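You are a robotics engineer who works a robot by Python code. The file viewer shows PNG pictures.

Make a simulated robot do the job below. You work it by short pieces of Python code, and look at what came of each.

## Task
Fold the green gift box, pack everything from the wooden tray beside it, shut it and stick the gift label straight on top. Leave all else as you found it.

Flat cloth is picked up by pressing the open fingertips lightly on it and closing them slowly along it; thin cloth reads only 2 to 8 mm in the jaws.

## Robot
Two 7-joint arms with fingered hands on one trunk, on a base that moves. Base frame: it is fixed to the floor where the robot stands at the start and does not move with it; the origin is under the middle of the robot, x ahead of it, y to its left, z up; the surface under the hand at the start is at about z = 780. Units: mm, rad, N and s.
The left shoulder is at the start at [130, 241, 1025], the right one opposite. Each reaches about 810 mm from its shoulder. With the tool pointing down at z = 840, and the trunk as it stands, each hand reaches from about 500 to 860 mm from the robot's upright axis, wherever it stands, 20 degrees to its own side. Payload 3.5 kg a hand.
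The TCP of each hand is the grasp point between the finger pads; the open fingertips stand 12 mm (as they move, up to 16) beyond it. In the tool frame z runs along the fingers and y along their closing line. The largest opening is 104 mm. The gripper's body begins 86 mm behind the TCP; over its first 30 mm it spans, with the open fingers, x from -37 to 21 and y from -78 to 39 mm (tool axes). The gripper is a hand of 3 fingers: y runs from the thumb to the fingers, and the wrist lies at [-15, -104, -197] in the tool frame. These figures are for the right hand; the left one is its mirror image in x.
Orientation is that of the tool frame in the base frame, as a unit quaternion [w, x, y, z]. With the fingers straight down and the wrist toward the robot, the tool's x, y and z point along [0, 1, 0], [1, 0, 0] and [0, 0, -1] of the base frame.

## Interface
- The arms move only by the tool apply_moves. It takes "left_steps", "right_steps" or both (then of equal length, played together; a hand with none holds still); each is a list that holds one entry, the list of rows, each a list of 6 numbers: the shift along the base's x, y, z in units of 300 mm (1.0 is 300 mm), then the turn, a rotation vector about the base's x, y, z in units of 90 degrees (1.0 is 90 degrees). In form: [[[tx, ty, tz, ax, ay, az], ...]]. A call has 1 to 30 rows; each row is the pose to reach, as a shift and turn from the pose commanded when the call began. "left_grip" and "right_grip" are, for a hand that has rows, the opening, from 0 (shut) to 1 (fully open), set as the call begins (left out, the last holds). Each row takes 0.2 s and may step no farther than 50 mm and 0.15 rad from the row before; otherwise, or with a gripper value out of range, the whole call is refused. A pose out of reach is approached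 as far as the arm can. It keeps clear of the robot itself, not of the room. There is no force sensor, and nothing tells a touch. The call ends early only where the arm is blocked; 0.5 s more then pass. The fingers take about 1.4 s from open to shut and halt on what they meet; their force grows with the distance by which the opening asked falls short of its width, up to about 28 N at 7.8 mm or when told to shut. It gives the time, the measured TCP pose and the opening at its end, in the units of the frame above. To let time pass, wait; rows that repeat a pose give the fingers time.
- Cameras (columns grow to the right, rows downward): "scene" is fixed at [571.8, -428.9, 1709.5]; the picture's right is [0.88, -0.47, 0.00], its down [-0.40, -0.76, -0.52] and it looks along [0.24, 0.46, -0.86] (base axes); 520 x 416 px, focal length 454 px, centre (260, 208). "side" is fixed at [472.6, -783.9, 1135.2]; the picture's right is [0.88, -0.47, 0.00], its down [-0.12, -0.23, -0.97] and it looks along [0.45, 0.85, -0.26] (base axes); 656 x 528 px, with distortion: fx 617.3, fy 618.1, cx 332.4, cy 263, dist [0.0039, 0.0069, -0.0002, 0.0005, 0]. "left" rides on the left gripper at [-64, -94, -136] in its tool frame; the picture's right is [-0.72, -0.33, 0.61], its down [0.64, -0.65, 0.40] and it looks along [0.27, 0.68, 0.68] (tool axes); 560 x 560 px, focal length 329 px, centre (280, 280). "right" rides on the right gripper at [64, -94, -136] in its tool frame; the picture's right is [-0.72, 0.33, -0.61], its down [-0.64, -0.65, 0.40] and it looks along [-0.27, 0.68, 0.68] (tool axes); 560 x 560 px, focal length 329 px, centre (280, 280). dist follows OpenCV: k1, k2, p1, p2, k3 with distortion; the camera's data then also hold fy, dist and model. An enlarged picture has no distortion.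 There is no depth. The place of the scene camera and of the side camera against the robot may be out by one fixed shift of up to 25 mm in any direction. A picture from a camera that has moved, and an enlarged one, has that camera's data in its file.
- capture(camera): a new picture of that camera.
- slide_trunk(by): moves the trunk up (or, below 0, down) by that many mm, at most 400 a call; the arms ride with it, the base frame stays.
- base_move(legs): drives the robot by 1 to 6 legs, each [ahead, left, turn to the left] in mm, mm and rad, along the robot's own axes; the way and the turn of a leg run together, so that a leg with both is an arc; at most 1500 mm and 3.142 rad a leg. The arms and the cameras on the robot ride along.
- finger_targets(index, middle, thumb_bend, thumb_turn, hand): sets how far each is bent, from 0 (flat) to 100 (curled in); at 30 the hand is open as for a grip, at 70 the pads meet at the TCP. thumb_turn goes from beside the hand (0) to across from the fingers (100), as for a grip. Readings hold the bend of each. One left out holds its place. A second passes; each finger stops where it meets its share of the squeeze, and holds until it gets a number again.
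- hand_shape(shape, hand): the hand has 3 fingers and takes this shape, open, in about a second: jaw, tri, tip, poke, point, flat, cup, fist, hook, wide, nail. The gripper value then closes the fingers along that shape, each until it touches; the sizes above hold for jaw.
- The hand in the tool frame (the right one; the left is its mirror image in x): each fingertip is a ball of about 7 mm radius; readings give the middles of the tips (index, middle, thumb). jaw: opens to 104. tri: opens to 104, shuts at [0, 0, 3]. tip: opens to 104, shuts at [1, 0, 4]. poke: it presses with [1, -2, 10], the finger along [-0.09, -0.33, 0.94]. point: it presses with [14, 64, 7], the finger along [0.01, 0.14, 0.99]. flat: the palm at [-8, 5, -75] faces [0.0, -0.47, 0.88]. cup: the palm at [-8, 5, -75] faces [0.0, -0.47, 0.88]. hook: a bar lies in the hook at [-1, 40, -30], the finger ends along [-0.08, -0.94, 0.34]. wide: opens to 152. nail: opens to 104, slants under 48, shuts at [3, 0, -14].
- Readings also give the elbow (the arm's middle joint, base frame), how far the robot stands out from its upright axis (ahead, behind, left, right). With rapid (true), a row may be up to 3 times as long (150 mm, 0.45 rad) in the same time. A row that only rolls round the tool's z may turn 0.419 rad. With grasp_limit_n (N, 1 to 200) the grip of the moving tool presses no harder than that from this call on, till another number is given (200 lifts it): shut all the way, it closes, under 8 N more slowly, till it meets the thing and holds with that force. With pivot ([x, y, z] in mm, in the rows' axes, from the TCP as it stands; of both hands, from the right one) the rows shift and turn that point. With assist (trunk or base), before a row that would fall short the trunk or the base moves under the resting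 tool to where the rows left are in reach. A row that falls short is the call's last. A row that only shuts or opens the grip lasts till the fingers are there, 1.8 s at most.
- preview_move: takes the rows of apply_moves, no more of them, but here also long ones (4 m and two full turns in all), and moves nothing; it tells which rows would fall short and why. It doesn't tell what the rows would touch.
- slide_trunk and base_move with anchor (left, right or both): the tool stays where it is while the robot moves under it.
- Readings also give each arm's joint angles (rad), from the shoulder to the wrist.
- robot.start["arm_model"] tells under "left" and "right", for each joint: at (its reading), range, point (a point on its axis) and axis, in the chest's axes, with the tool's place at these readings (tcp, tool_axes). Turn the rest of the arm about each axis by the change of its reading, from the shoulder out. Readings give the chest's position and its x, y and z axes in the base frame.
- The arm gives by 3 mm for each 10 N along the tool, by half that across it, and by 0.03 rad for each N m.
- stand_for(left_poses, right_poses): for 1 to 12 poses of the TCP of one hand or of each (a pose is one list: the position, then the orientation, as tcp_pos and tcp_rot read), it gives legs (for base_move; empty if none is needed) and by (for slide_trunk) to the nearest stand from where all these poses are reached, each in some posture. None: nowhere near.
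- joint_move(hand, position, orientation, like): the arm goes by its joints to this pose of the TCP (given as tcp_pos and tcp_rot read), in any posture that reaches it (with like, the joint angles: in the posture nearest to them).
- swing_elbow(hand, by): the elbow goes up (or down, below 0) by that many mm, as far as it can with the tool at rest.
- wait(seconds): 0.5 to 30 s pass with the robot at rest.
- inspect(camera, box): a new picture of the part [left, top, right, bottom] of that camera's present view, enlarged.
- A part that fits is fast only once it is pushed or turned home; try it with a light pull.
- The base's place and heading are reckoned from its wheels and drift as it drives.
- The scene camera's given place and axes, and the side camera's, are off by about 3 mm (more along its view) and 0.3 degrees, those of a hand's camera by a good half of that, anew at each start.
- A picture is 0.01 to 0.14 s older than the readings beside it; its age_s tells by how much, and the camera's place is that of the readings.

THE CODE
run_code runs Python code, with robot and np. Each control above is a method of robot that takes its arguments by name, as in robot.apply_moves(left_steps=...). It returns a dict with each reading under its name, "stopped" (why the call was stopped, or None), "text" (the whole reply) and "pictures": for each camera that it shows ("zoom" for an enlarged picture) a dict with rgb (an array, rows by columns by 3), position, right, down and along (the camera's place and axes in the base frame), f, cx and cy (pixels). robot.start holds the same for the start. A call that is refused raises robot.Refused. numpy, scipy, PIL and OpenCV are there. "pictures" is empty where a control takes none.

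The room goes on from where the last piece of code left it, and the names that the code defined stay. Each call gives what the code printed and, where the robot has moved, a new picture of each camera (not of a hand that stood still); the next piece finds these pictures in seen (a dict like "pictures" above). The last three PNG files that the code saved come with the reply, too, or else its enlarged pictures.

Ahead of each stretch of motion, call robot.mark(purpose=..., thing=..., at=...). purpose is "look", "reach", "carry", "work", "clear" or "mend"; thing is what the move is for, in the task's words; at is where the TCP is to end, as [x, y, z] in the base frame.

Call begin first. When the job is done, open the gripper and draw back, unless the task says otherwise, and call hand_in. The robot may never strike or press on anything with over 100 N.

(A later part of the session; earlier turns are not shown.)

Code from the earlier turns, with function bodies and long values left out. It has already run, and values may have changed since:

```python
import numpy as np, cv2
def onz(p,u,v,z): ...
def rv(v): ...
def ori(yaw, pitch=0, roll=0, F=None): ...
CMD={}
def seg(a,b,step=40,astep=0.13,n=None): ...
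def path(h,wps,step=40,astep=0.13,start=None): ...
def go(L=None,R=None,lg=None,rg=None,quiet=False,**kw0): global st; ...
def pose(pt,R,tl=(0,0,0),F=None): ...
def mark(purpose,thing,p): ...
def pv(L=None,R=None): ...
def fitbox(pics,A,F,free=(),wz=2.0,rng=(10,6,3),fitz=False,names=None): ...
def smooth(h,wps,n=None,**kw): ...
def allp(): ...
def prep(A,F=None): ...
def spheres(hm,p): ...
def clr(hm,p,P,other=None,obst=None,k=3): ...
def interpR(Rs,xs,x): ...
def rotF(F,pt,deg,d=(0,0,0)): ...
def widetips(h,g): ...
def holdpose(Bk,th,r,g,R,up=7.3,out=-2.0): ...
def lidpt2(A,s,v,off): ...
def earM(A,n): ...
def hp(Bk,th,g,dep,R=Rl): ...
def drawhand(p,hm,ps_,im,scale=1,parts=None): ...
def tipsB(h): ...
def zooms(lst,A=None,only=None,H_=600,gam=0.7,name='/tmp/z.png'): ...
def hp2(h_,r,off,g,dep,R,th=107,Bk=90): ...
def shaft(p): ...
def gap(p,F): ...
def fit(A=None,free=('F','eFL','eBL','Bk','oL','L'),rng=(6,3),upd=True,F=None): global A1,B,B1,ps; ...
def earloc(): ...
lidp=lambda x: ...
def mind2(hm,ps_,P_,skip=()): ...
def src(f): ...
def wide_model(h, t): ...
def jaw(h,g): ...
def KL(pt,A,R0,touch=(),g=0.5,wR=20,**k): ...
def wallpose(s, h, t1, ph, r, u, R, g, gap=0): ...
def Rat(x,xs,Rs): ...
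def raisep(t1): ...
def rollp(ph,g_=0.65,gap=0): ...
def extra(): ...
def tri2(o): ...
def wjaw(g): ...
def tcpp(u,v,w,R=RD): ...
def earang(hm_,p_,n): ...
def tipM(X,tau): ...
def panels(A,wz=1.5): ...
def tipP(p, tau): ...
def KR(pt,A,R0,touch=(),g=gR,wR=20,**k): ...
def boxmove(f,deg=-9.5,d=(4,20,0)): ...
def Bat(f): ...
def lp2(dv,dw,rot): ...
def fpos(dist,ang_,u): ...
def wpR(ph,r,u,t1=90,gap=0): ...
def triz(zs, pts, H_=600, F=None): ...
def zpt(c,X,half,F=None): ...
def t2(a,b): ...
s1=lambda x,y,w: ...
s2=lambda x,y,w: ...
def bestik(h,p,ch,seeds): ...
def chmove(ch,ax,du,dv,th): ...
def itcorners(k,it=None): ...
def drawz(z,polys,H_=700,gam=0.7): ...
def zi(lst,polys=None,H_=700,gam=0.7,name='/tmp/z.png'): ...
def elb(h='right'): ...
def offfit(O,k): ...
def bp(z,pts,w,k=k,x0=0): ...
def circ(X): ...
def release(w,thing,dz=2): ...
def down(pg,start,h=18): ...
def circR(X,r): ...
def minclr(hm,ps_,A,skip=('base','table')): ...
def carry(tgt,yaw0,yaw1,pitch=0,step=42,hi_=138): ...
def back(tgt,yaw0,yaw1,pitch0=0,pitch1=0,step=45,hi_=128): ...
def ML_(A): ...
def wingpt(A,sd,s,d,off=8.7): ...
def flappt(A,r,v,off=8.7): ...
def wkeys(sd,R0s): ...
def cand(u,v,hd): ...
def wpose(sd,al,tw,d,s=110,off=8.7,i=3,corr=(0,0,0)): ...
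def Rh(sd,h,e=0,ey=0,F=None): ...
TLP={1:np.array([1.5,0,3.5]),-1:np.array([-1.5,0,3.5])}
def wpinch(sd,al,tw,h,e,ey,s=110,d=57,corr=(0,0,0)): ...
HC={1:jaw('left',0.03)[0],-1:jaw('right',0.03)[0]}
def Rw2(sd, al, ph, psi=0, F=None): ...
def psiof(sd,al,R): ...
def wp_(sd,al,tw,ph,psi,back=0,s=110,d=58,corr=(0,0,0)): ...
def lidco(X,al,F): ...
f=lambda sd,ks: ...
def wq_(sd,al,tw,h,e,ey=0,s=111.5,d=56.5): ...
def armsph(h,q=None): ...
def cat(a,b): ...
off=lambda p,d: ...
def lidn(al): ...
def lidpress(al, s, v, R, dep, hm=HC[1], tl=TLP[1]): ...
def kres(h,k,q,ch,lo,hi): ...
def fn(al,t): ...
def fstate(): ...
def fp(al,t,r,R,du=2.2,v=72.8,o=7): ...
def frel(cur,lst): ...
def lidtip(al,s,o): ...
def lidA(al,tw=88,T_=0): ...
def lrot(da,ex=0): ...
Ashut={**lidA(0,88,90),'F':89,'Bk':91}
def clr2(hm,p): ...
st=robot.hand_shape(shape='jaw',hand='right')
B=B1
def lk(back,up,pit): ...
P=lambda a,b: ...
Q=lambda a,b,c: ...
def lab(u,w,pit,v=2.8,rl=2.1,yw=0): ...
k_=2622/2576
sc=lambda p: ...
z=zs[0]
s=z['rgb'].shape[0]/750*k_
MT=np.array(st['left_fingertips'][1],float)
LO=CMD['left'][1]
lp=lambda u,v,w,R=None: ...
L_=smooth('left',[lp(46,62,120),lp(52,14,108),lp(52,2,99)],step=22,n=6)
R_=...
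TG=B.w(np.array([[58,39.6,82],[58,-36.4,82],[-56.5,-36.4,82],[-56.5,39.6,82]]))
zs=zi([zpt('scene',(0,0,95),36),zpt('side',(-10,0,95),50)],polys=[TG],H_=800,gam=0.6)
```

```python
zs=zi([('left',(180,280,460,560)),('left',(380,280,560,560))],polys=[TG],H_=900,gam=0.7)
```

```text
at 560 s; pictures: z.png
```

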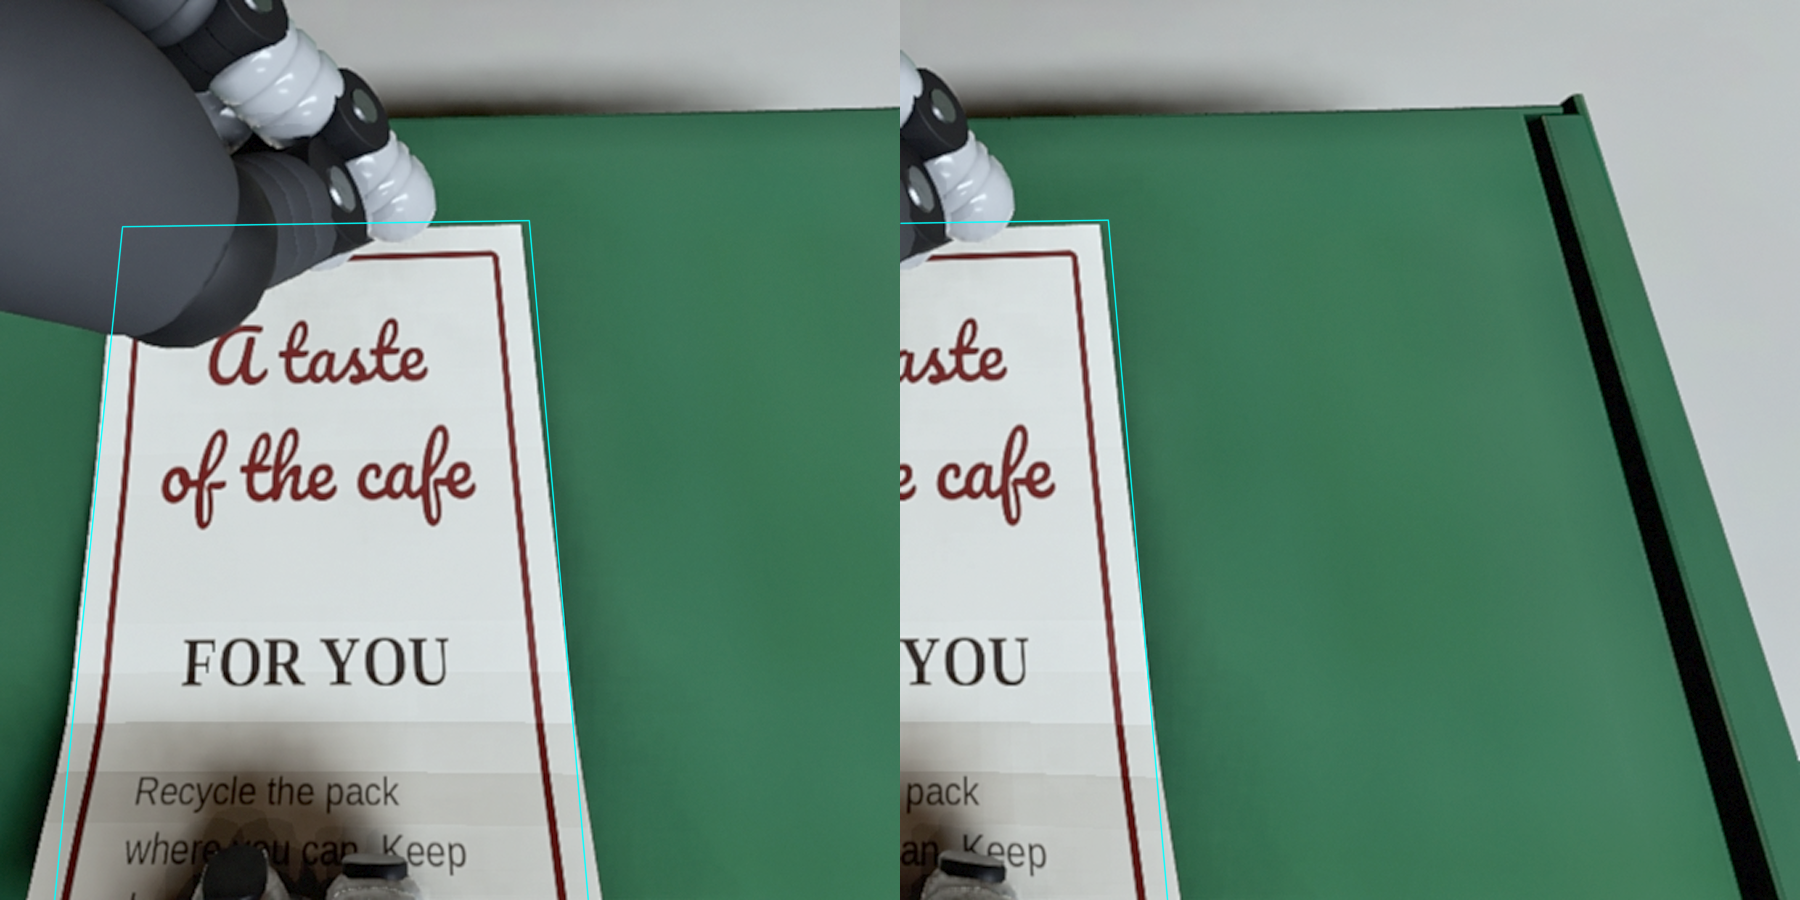

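View /tmp/z.png

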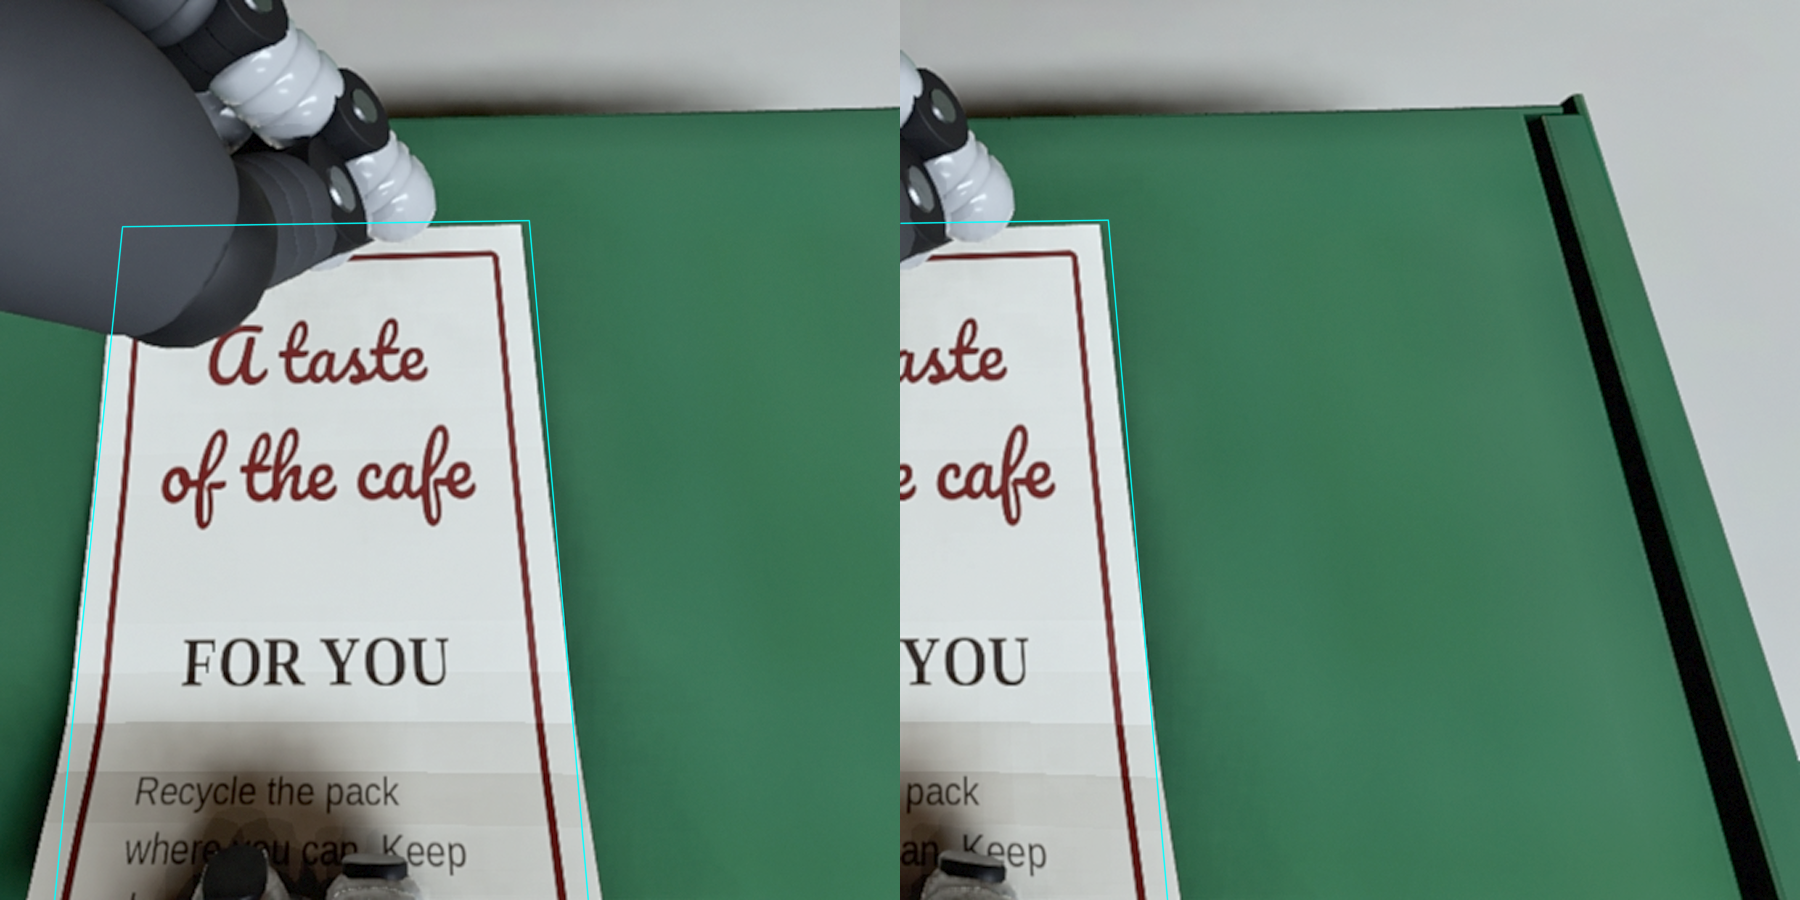

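```python
LO=ori(22,-7,-28)
L_=[lp(51.5,2,93,seg(CMD['left'],(CMD['left'][0],LO),n=2)[0][1]),lp(51,2,88),lp(51,2,84.5),lp(50,2,84),lp(43,2,84),lp(35,2,83.8),lp(27,2,83.6),lp(19,2,83.4)]
oR=spheres(HC[-1],CMD['right'])
print([clr(HC[1],a,[],other=oR,k=1) for a in L_[-2:]]);print(pv(L_,None))
mark('work','gift label',L_[-1])
go(L_,None)
ps=allp();zs=zi([zpt('scene',(0,0,95),36),zpt('side',(-10,0,95),50)],polys=[TG],H_=800,gam=0.6)
```

```text
['other/th1:33', 'other/th1:26']
ok
["left joints allow a turn about the tool's z of: [1.047, -1.396]"]
l tcp [20.5 -3.4 96. ] meas-cmd [1.1 0.9 4.5] rot [-0.2 -0.7 -0. ] open 0.0 q [1.07, 0.19, -0.96, 1.5, 0.39, -1.35, 1.53]
   tips [[20.7, -9.6, 97.3], [20.2, 2.8, 87.9], [22.6, -1.5, 95.3]] [72.0, 71.0, 73.0, 100.0]
r tcp [-44.3   4.5 103.1] meas-cmd [-0.2  0.5  0.6] rot [-0.1 -0.   0.3] open 0.2 q [0.63, 0.2, -1.29, 1.61, -1.31, -1.27, 1.68]
   tips [[-40.1, 11.9, 104.1], [-39.1, -6.3, 105.2], [-44.4, 4.3, 97.2]] [71.0, 71.0, 70.0, 100.0]
at 565 s; pictures: scene, left, side, z.png
```

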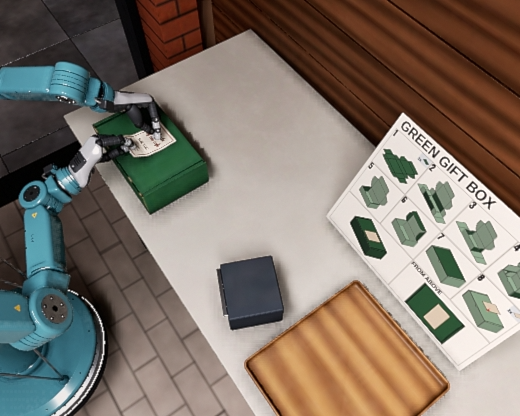

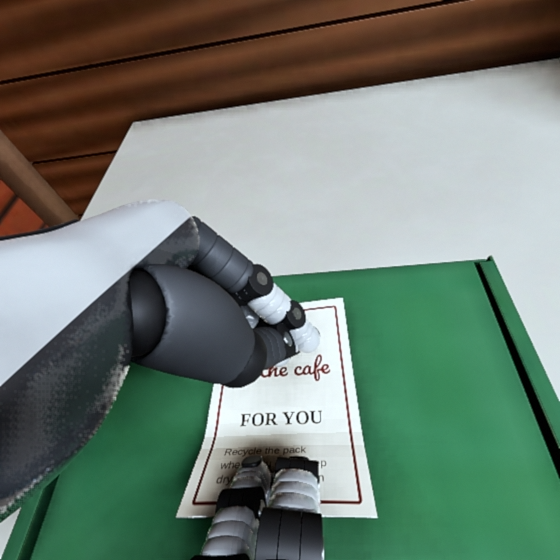

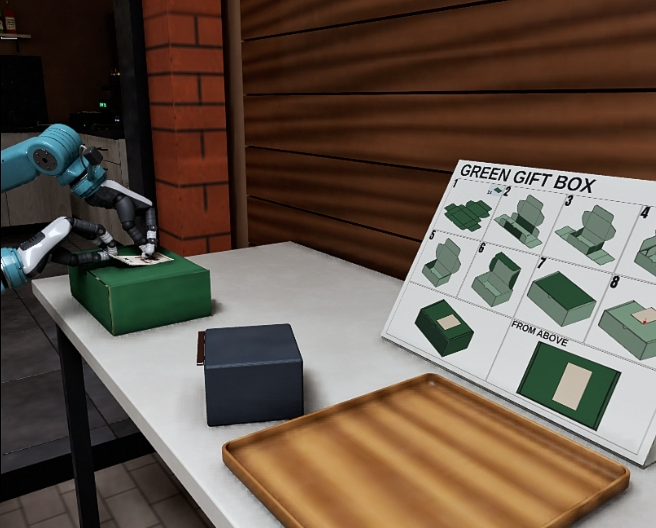

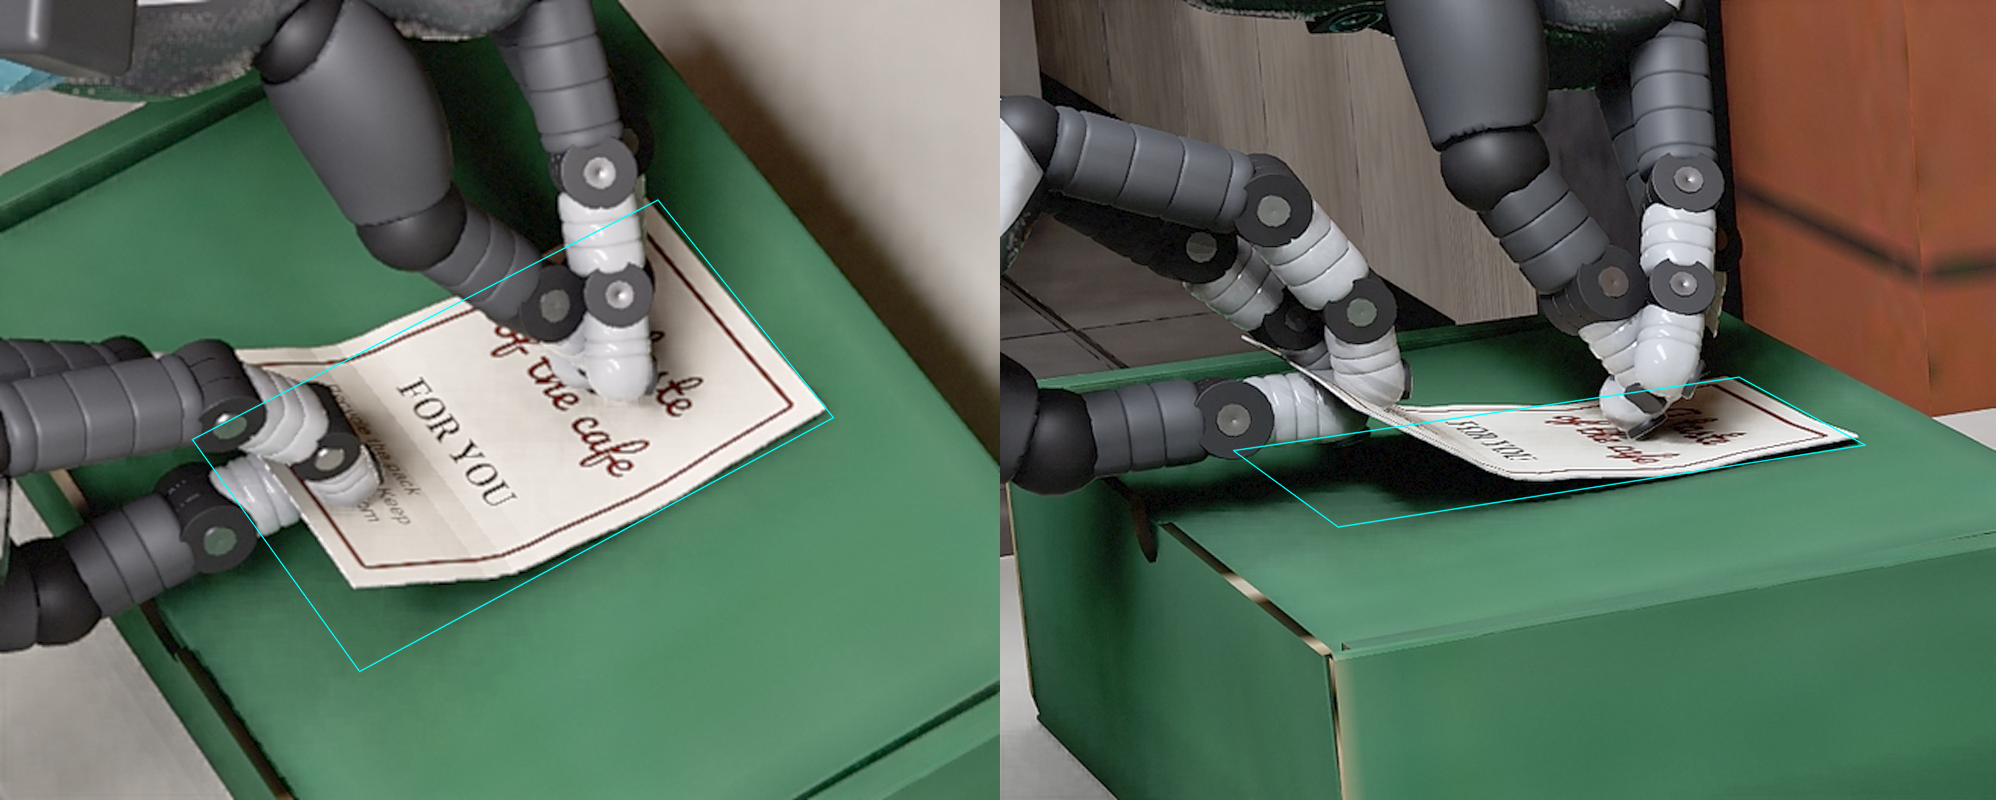

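```python
zs=zi([zpt('side',(25,-20,84),22),('left',(280,270,400,390))],polys=[],H_=900,gam=0.6)
```

```text
at 565 s; pictures: none, as the robot has not moved
```

View /tmp/z.png

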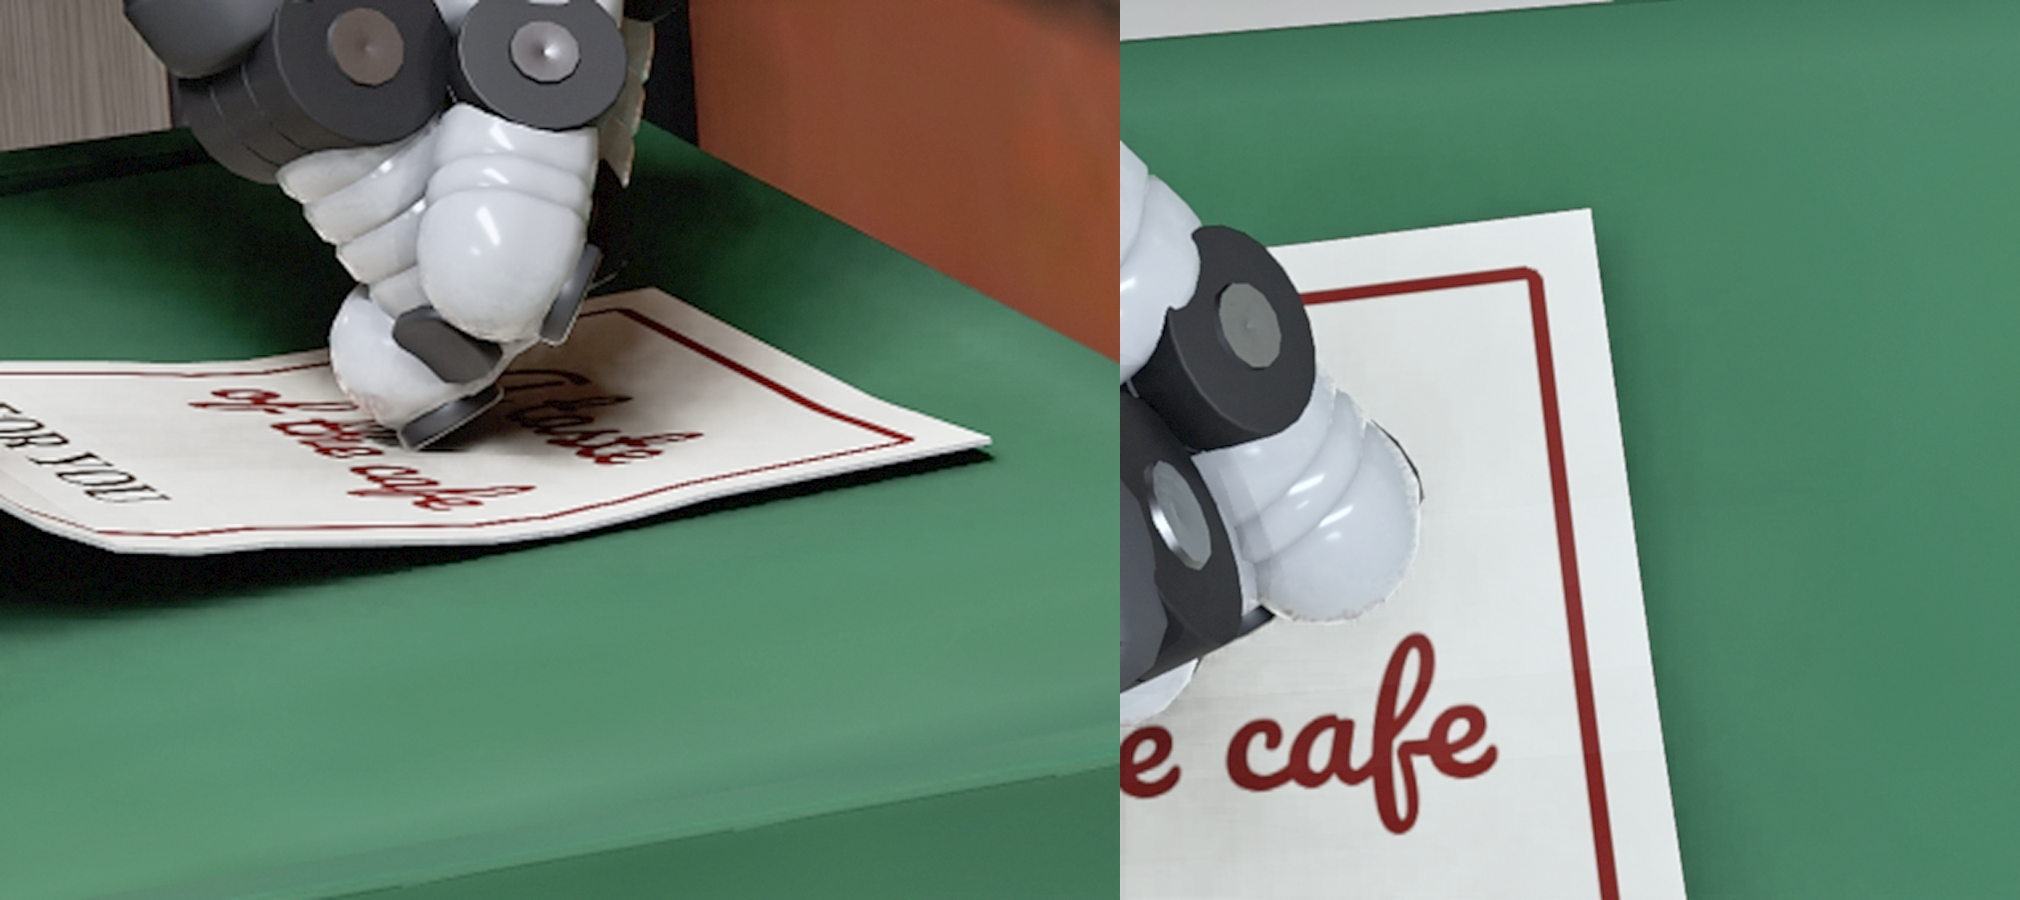

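```python
cR=CMD['right']
R_=[off(cR,d) for d in [(0,0,1.5),(-0.5,0,4),(-6,0,5.5),(-16,0,6.5),(-30,0,8),(-48,-6,11),(-66,-26,17),(-78,-56,24),(-84,-80,28)]]
print([clr(jaw('right',0.16)[0],p,prep(Ashut),other=spheres(HC[1],CMD['left']),k=2) for p in R_[1:5]]);print(pv(None,R_))
mark('clear','gift label',R_[-1])
go(None,R_,rg=0.16)
ps=allp();zs=zi([zpt('scene',(0,0,95),36),zpt('side',(-10,0,95),50)],polys=[TG],H_=800,gam=0.6)
```

```text
['L/th3:0 T/th2:10', 'L/th3:2 F/th2:11', 'L/th3:3 T/th3:9', 'L/th3:4 T/th3:5']
ok
["right joints allow a turn about the tool's z of: [1.571, -5.061]"]
l tcp [18.8 -2.6 95.6] meas-cmd [-0.6  1.6  4.1] rot [-0.3 -0.2 -0.2] open 0.0 q [1.07, 0.19, -0.96, 1.5, 0.39, -1.36, 1.53]
   tips [[18.8, -9.1, 97.0], [15.9, 6.7, 88.1], [22.7, 1.5, 94.9]] [73.0, 72.0, 73.0, 100.0]
r tcp [-128.9  -77.5  131.3] meas-cmd [-0.8 -1.6  0.8] rot [-0.1 -0.   0.5] open 17.3 q [0.49, 0.52, -1.32, 2.1, -1.35, -1.37, 1.56]
   tips [[-118.5, -72.4, 143.1], [-119.3, -88.9, 142.3], [-132.2, -77.2, 114.7]] [63.0, 64.0, 63.0, 100.0]
at 568 s; pictures: scene, right, side, z.png
```

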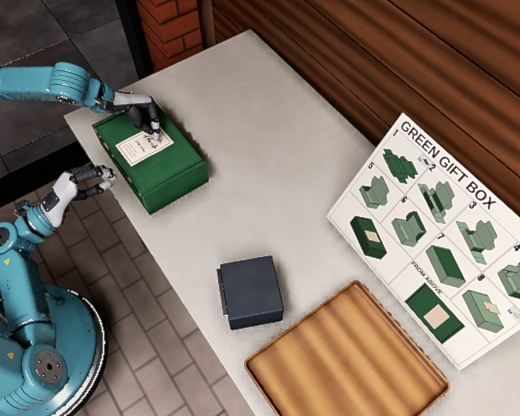

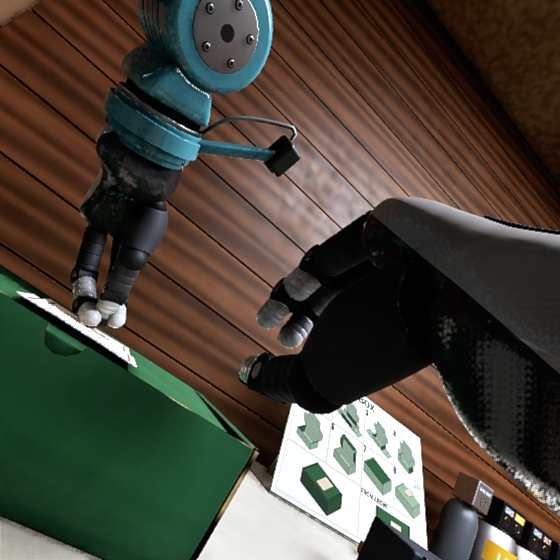

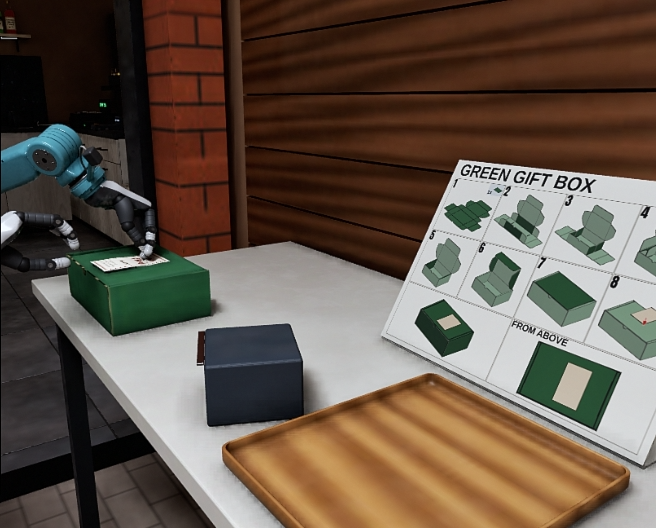

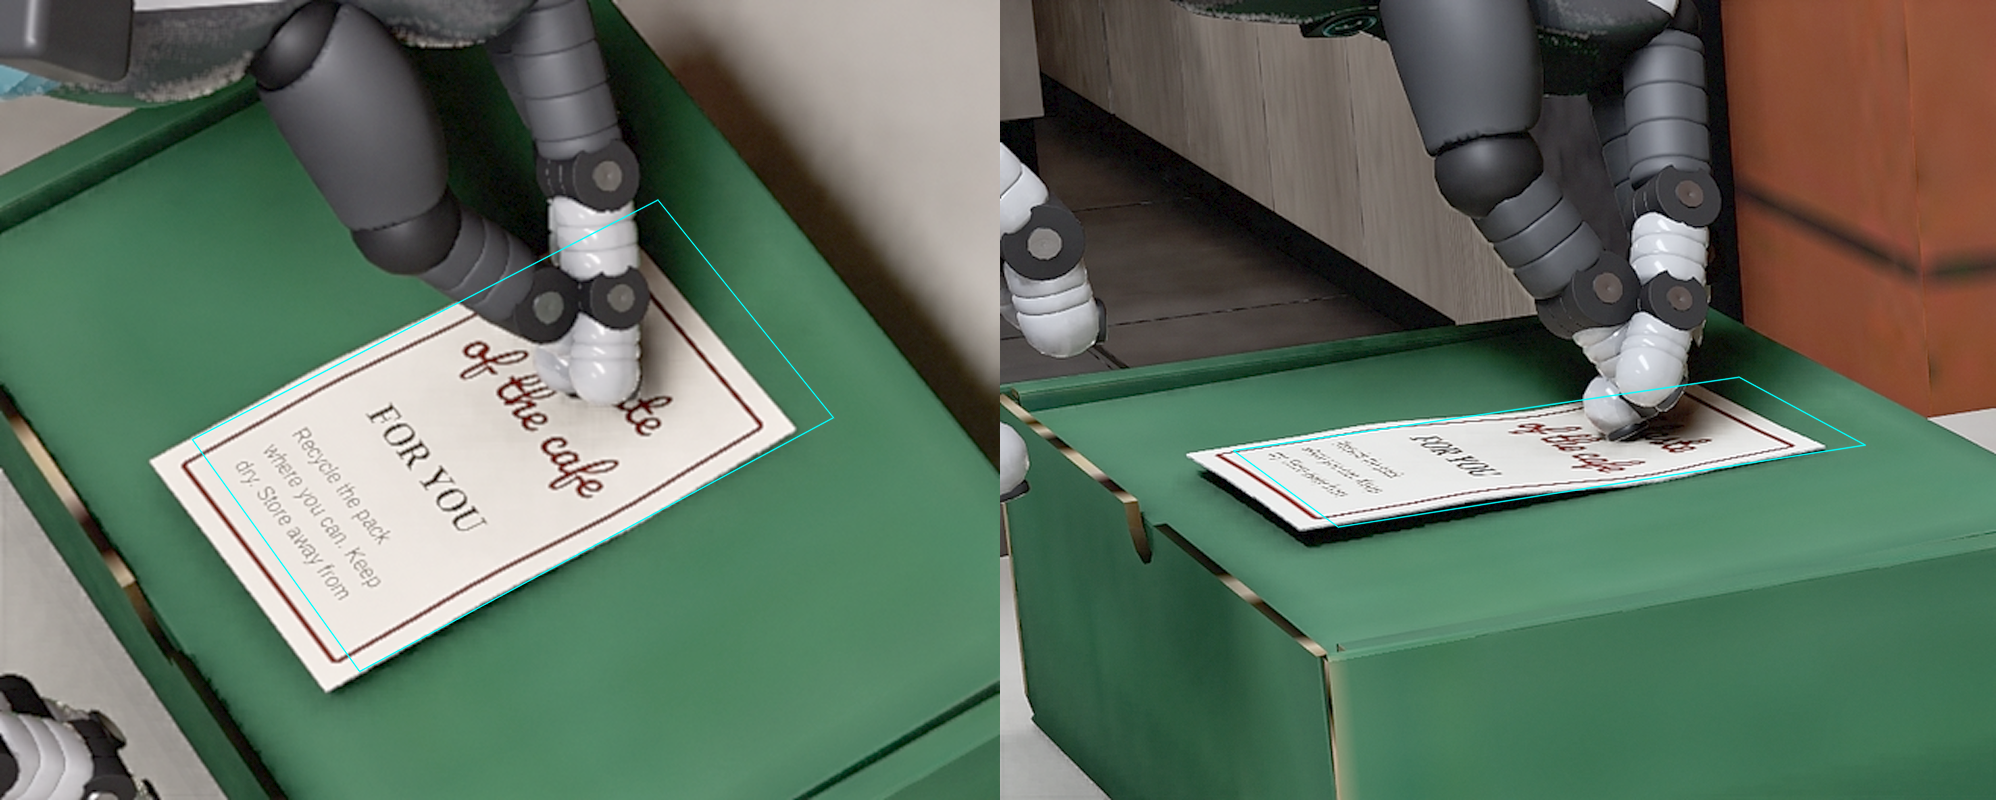

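```python
us=np.linspace(14,-57,14)
L_=[lp(u,2,np.interp(u,[-57,19],[81.6,83.0])) for u in us]
oR=cat(spheres(jaw('right',0.16)[0],CMD['right']),armsph('right'))
print([clr(HC[1],a,[],other=oR,k=1) for a in L_[-2:]]);print(pv(L_,None))
mark('work','gift label',L_[-1])
go(L_,None)
ps=allp();zs=zi([zpt('scene',(0,0,95),36),zpt('side',(-10,0,95),45)],polys=[TG],H_=800,gam=0.6)
```

```text
['other/cam:65', 'other/cam:63']
ok
["left joints allow a turn about the tool's z of: [1.222, -1.745]"]
l tcp [-55.7  -3.3  95.2] meas-cmd [0.9 0.9 5.5] rot [-0.2 -0.5 -0.1] open 0.0 q [0.94, 0.27, -1.0, 1.84, 0.31, -1.53, 1.66]
   tips [[-55.8, -9.8, 96.6], [-57.8, 5.5, 86.0], [-51.8, 0.7, 94.5]] [73.0, 72.0, 73.0, 100.0]
r tcp [-128.   -76.9  132. ] meas-cmd [ 0.1 -1.   1.5] rot [-0.1 -0.   0.3] open 17.3 q [0.48, 0.52, -1.32, 2.09, -1.35, -1.37, 1.57]
   tips [[-117.6, -71.9, 143.8], [-118.5, -88.3, 143.0], [-131.3, -76.6, 115.4]] [63.0, 64.0, 63.0, 100.0]
at 571 s; pictures: scene, left, side, z.png
```

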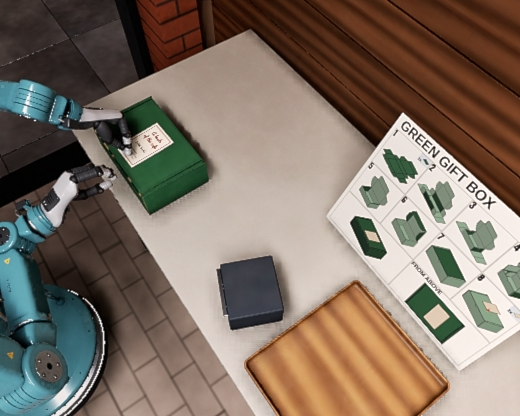

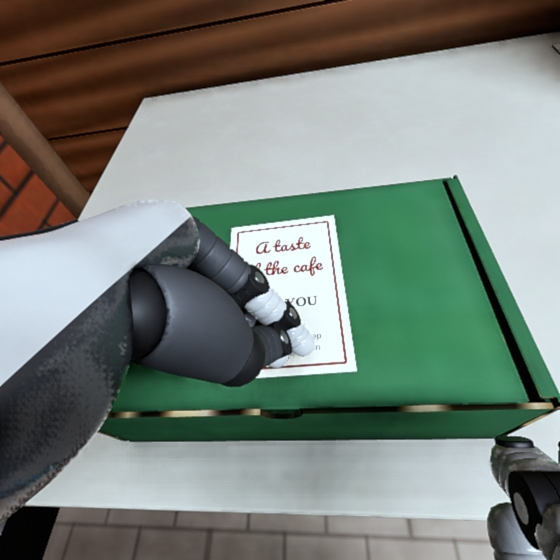

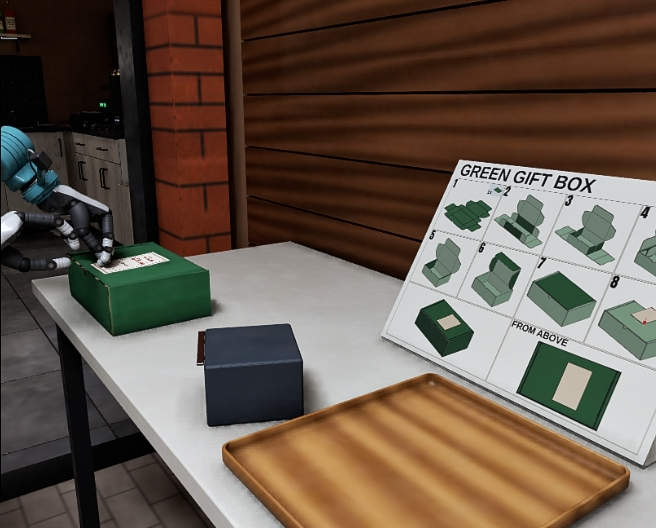

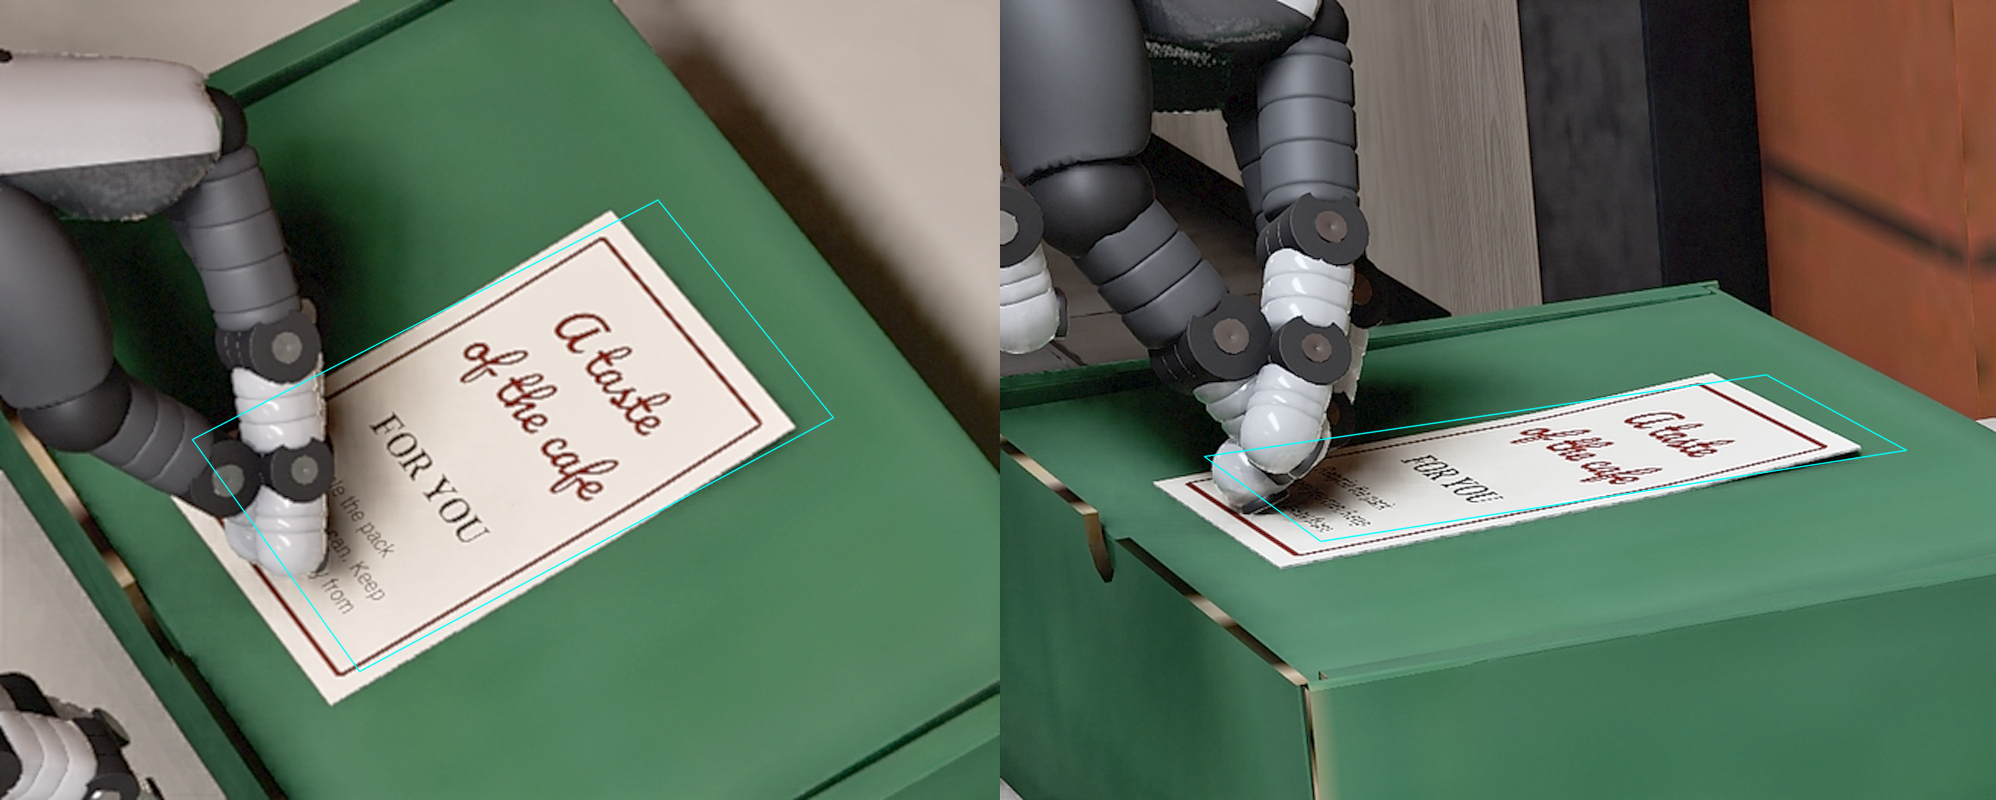

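```python
us=list(np.linspace(-50,4,7))+list(np.linspace(9,45.5,9))
L_=[lp(u,2,np.interp(u,[-57,19,46],[81.6,83.0,83.3])) for u in us]
print(pv(L_,None))
mark('work','gift label',L_[-1])
go(L_,None)
ps=allp();zs=zi([zpt('side',(20,-20,84),22),zpt('side',(-35,-20,84),22)],polys=[],H_=800,gam=0.6)
```

```text
ok
["left joints allow a turn about the tool's z of: [1.047, -1.047]"]
l tcp [44.7 -5.1 96.3] meas-cmd [-1.2 -0.8  4.9] rot [-0.1 -0.2 -0.2] open 0.0 q [1.11, 0.14, -0.94, 1.36, 0.42, -1.3, 1.48]
   tips [[44.7, -11.6, 97.7], [41.4, 3.6, 89.6], [48.7, -1.0, 95.6]] [73.0, 72.0, 73.0, 100.0]
r tcp [-128.   -76.7  132.5] meas-cmd [ 0.  -0.8  2. ] rot [-0.2 -0.1  0.2] open 17.3 q [0.49, 0.52, -1.32, 2.09, -1.35, -1.37, 1.56]
   tips [[-117.7, -71.6, 144.3], [-118.5, -88.1, 143.6], [-131.3, -76.4, 115.9]] [63.0, 64.0, 63.0, 100.0]
at 574 s; pictures: scene, left, side, z.png
```

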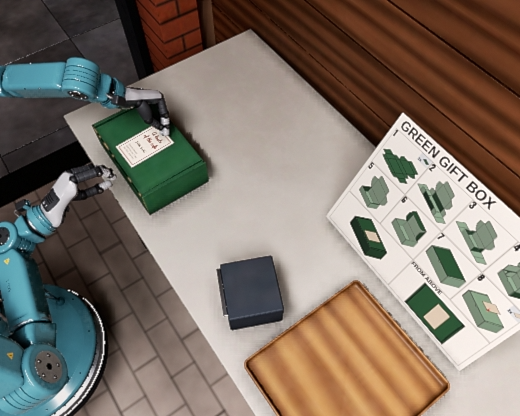

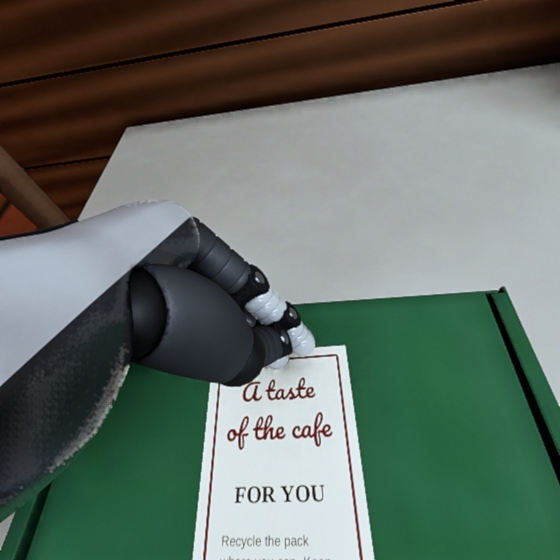

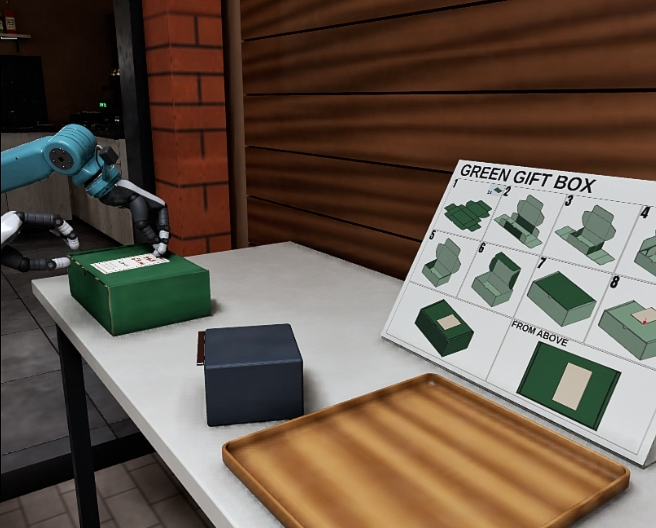

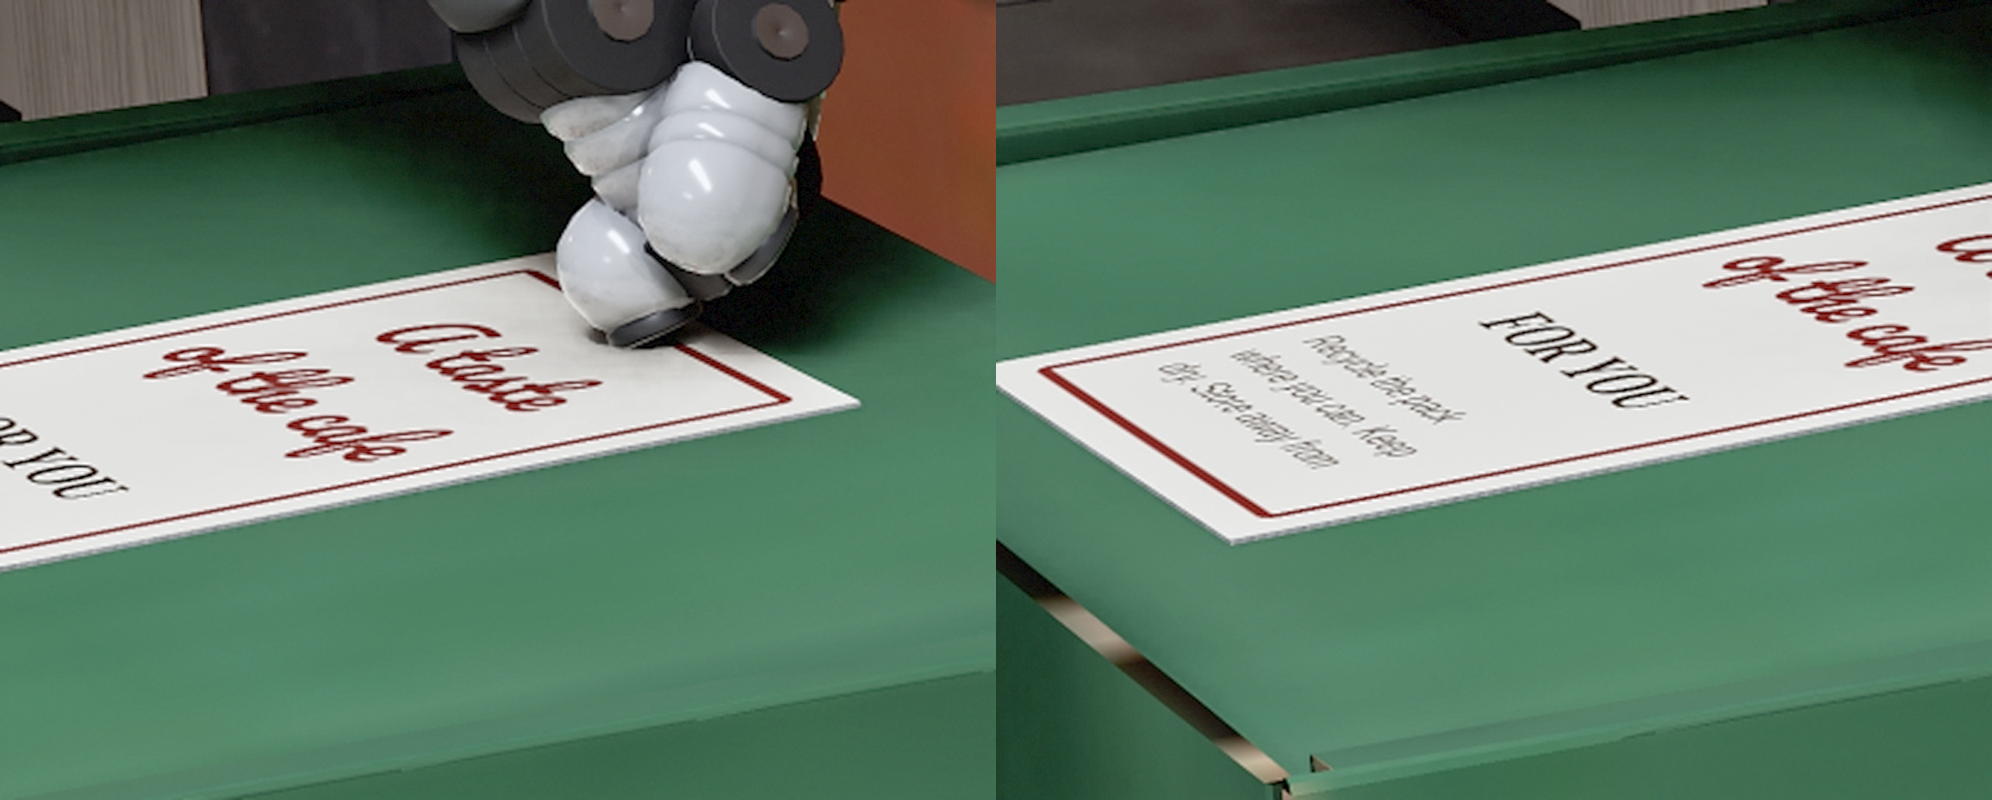

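```python
cL=CMD['left'];up=off(cL,(0,0,22))
go_L=path('left',[up],12)
LEnd=(B.w([-45,190,205]),ori(15,5,-25));REnd=(B.w([-165,-190,190]),ori(-8,40,5))
L_=go_L+smooth('left',[(B.w([30,50,160]),cL[1]),LEnd],start=up,step=38)
R_=smooth('right',[REnd],step=24)
print([clr(jaw('left',min(1,0.15*(i+1)))[0],p,prep(Ashut),k=1) for i,p in enumerate(L_)]);print([clr(jaw('right',1)[0],p,prep(Ashut),k=1) for p in R_]);print(pv(L_,R_))
mark('clear','gift box',LEnd)
go(L_,R_,lg=1,rg=1)
ps=allp();B1,A1=fitbox(ps,Ashut,B,free=('L','F','Bk'),rng=(6,4,3))
zs=zi([zpt('side',(20,0,84),26),zpt('side',(-35,0,84),26)],polys=[],H_=800,gam=0.6)
```

```text
['L/mid3:1', 'L/mid3:9', 'L/mid3:21', 'L/mid3:41', 'L/mid3:58', 'iL/mid3:70', 'oL/mid3:84', 'oL/th3:97', 'oL/th3:109', 'oL/th3:117']
['F/th3:64', 'F/th3:75', 'oR/th3:87', 'oR/th3:101', 'oR/th3:117', 'oR/th3:136', 'oR/th3:144']
right hand would fall short: row 5, 6, 7, 8, 9, 10 (row 5: joint 4 at its end (1 is at the shoulder); short by 22.0 mm and 0.07 rad; the last pose is in reach with the trunk moved by 100.0 mm; with assist the robot looks for a place from which the rows are in reach)
['right hand out of reach, approached as far as the arm can: row 5 (row 5: joint 4 at its end (1 is at the shoulder); short by 21.0 mm and 0.07 rad)', "left joints allow a turn about the tool's z of: [2.269, -1.571]", "right joints allow a turn about the tool's z of: [1.396, 0.0]"]
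l tcp [ 21.5  63.1 163.1] meas-cmd [  66.5 -126.9  -41.9] rot [-6.2  9.5  6.3] open 97.9 q [1.14, 0.35, -0.85, 1.68, 0.56, -1.48, 1.44]
   tips [[75.4, 76.8, 156.6], [72.6, 91.3, 148.1], [-32.8, 41.4, 167.4]] [32.0, 30.0, 34.0, 98.0]
r tcp [-150.7 -145.8  165.3] meas-cmd [ 14.3  44.2 -24.7] rot [ -1.2 -10.2   1.1] open 96.2 q [0.47, 0.73, -1.16, 2.52, -0.92, -1.48, 1.32]
   tips [[-112.9, -144.1, 204.7], [-111.0, -161.1, 207.7], [-186.7, -141.0, 119.9]] [32.0, 30.0, 35.0, 98.0]
n [198, 94, 587, 435] med 1.24 in T [-87.5  36.9  -0. ] 0.61 {'L': np.float64(85.2), 'F': np.float64(86.4), 'Bk': np.float64(91.2)}
at 582 s; pictures: scene, right, left, side, z.png
```

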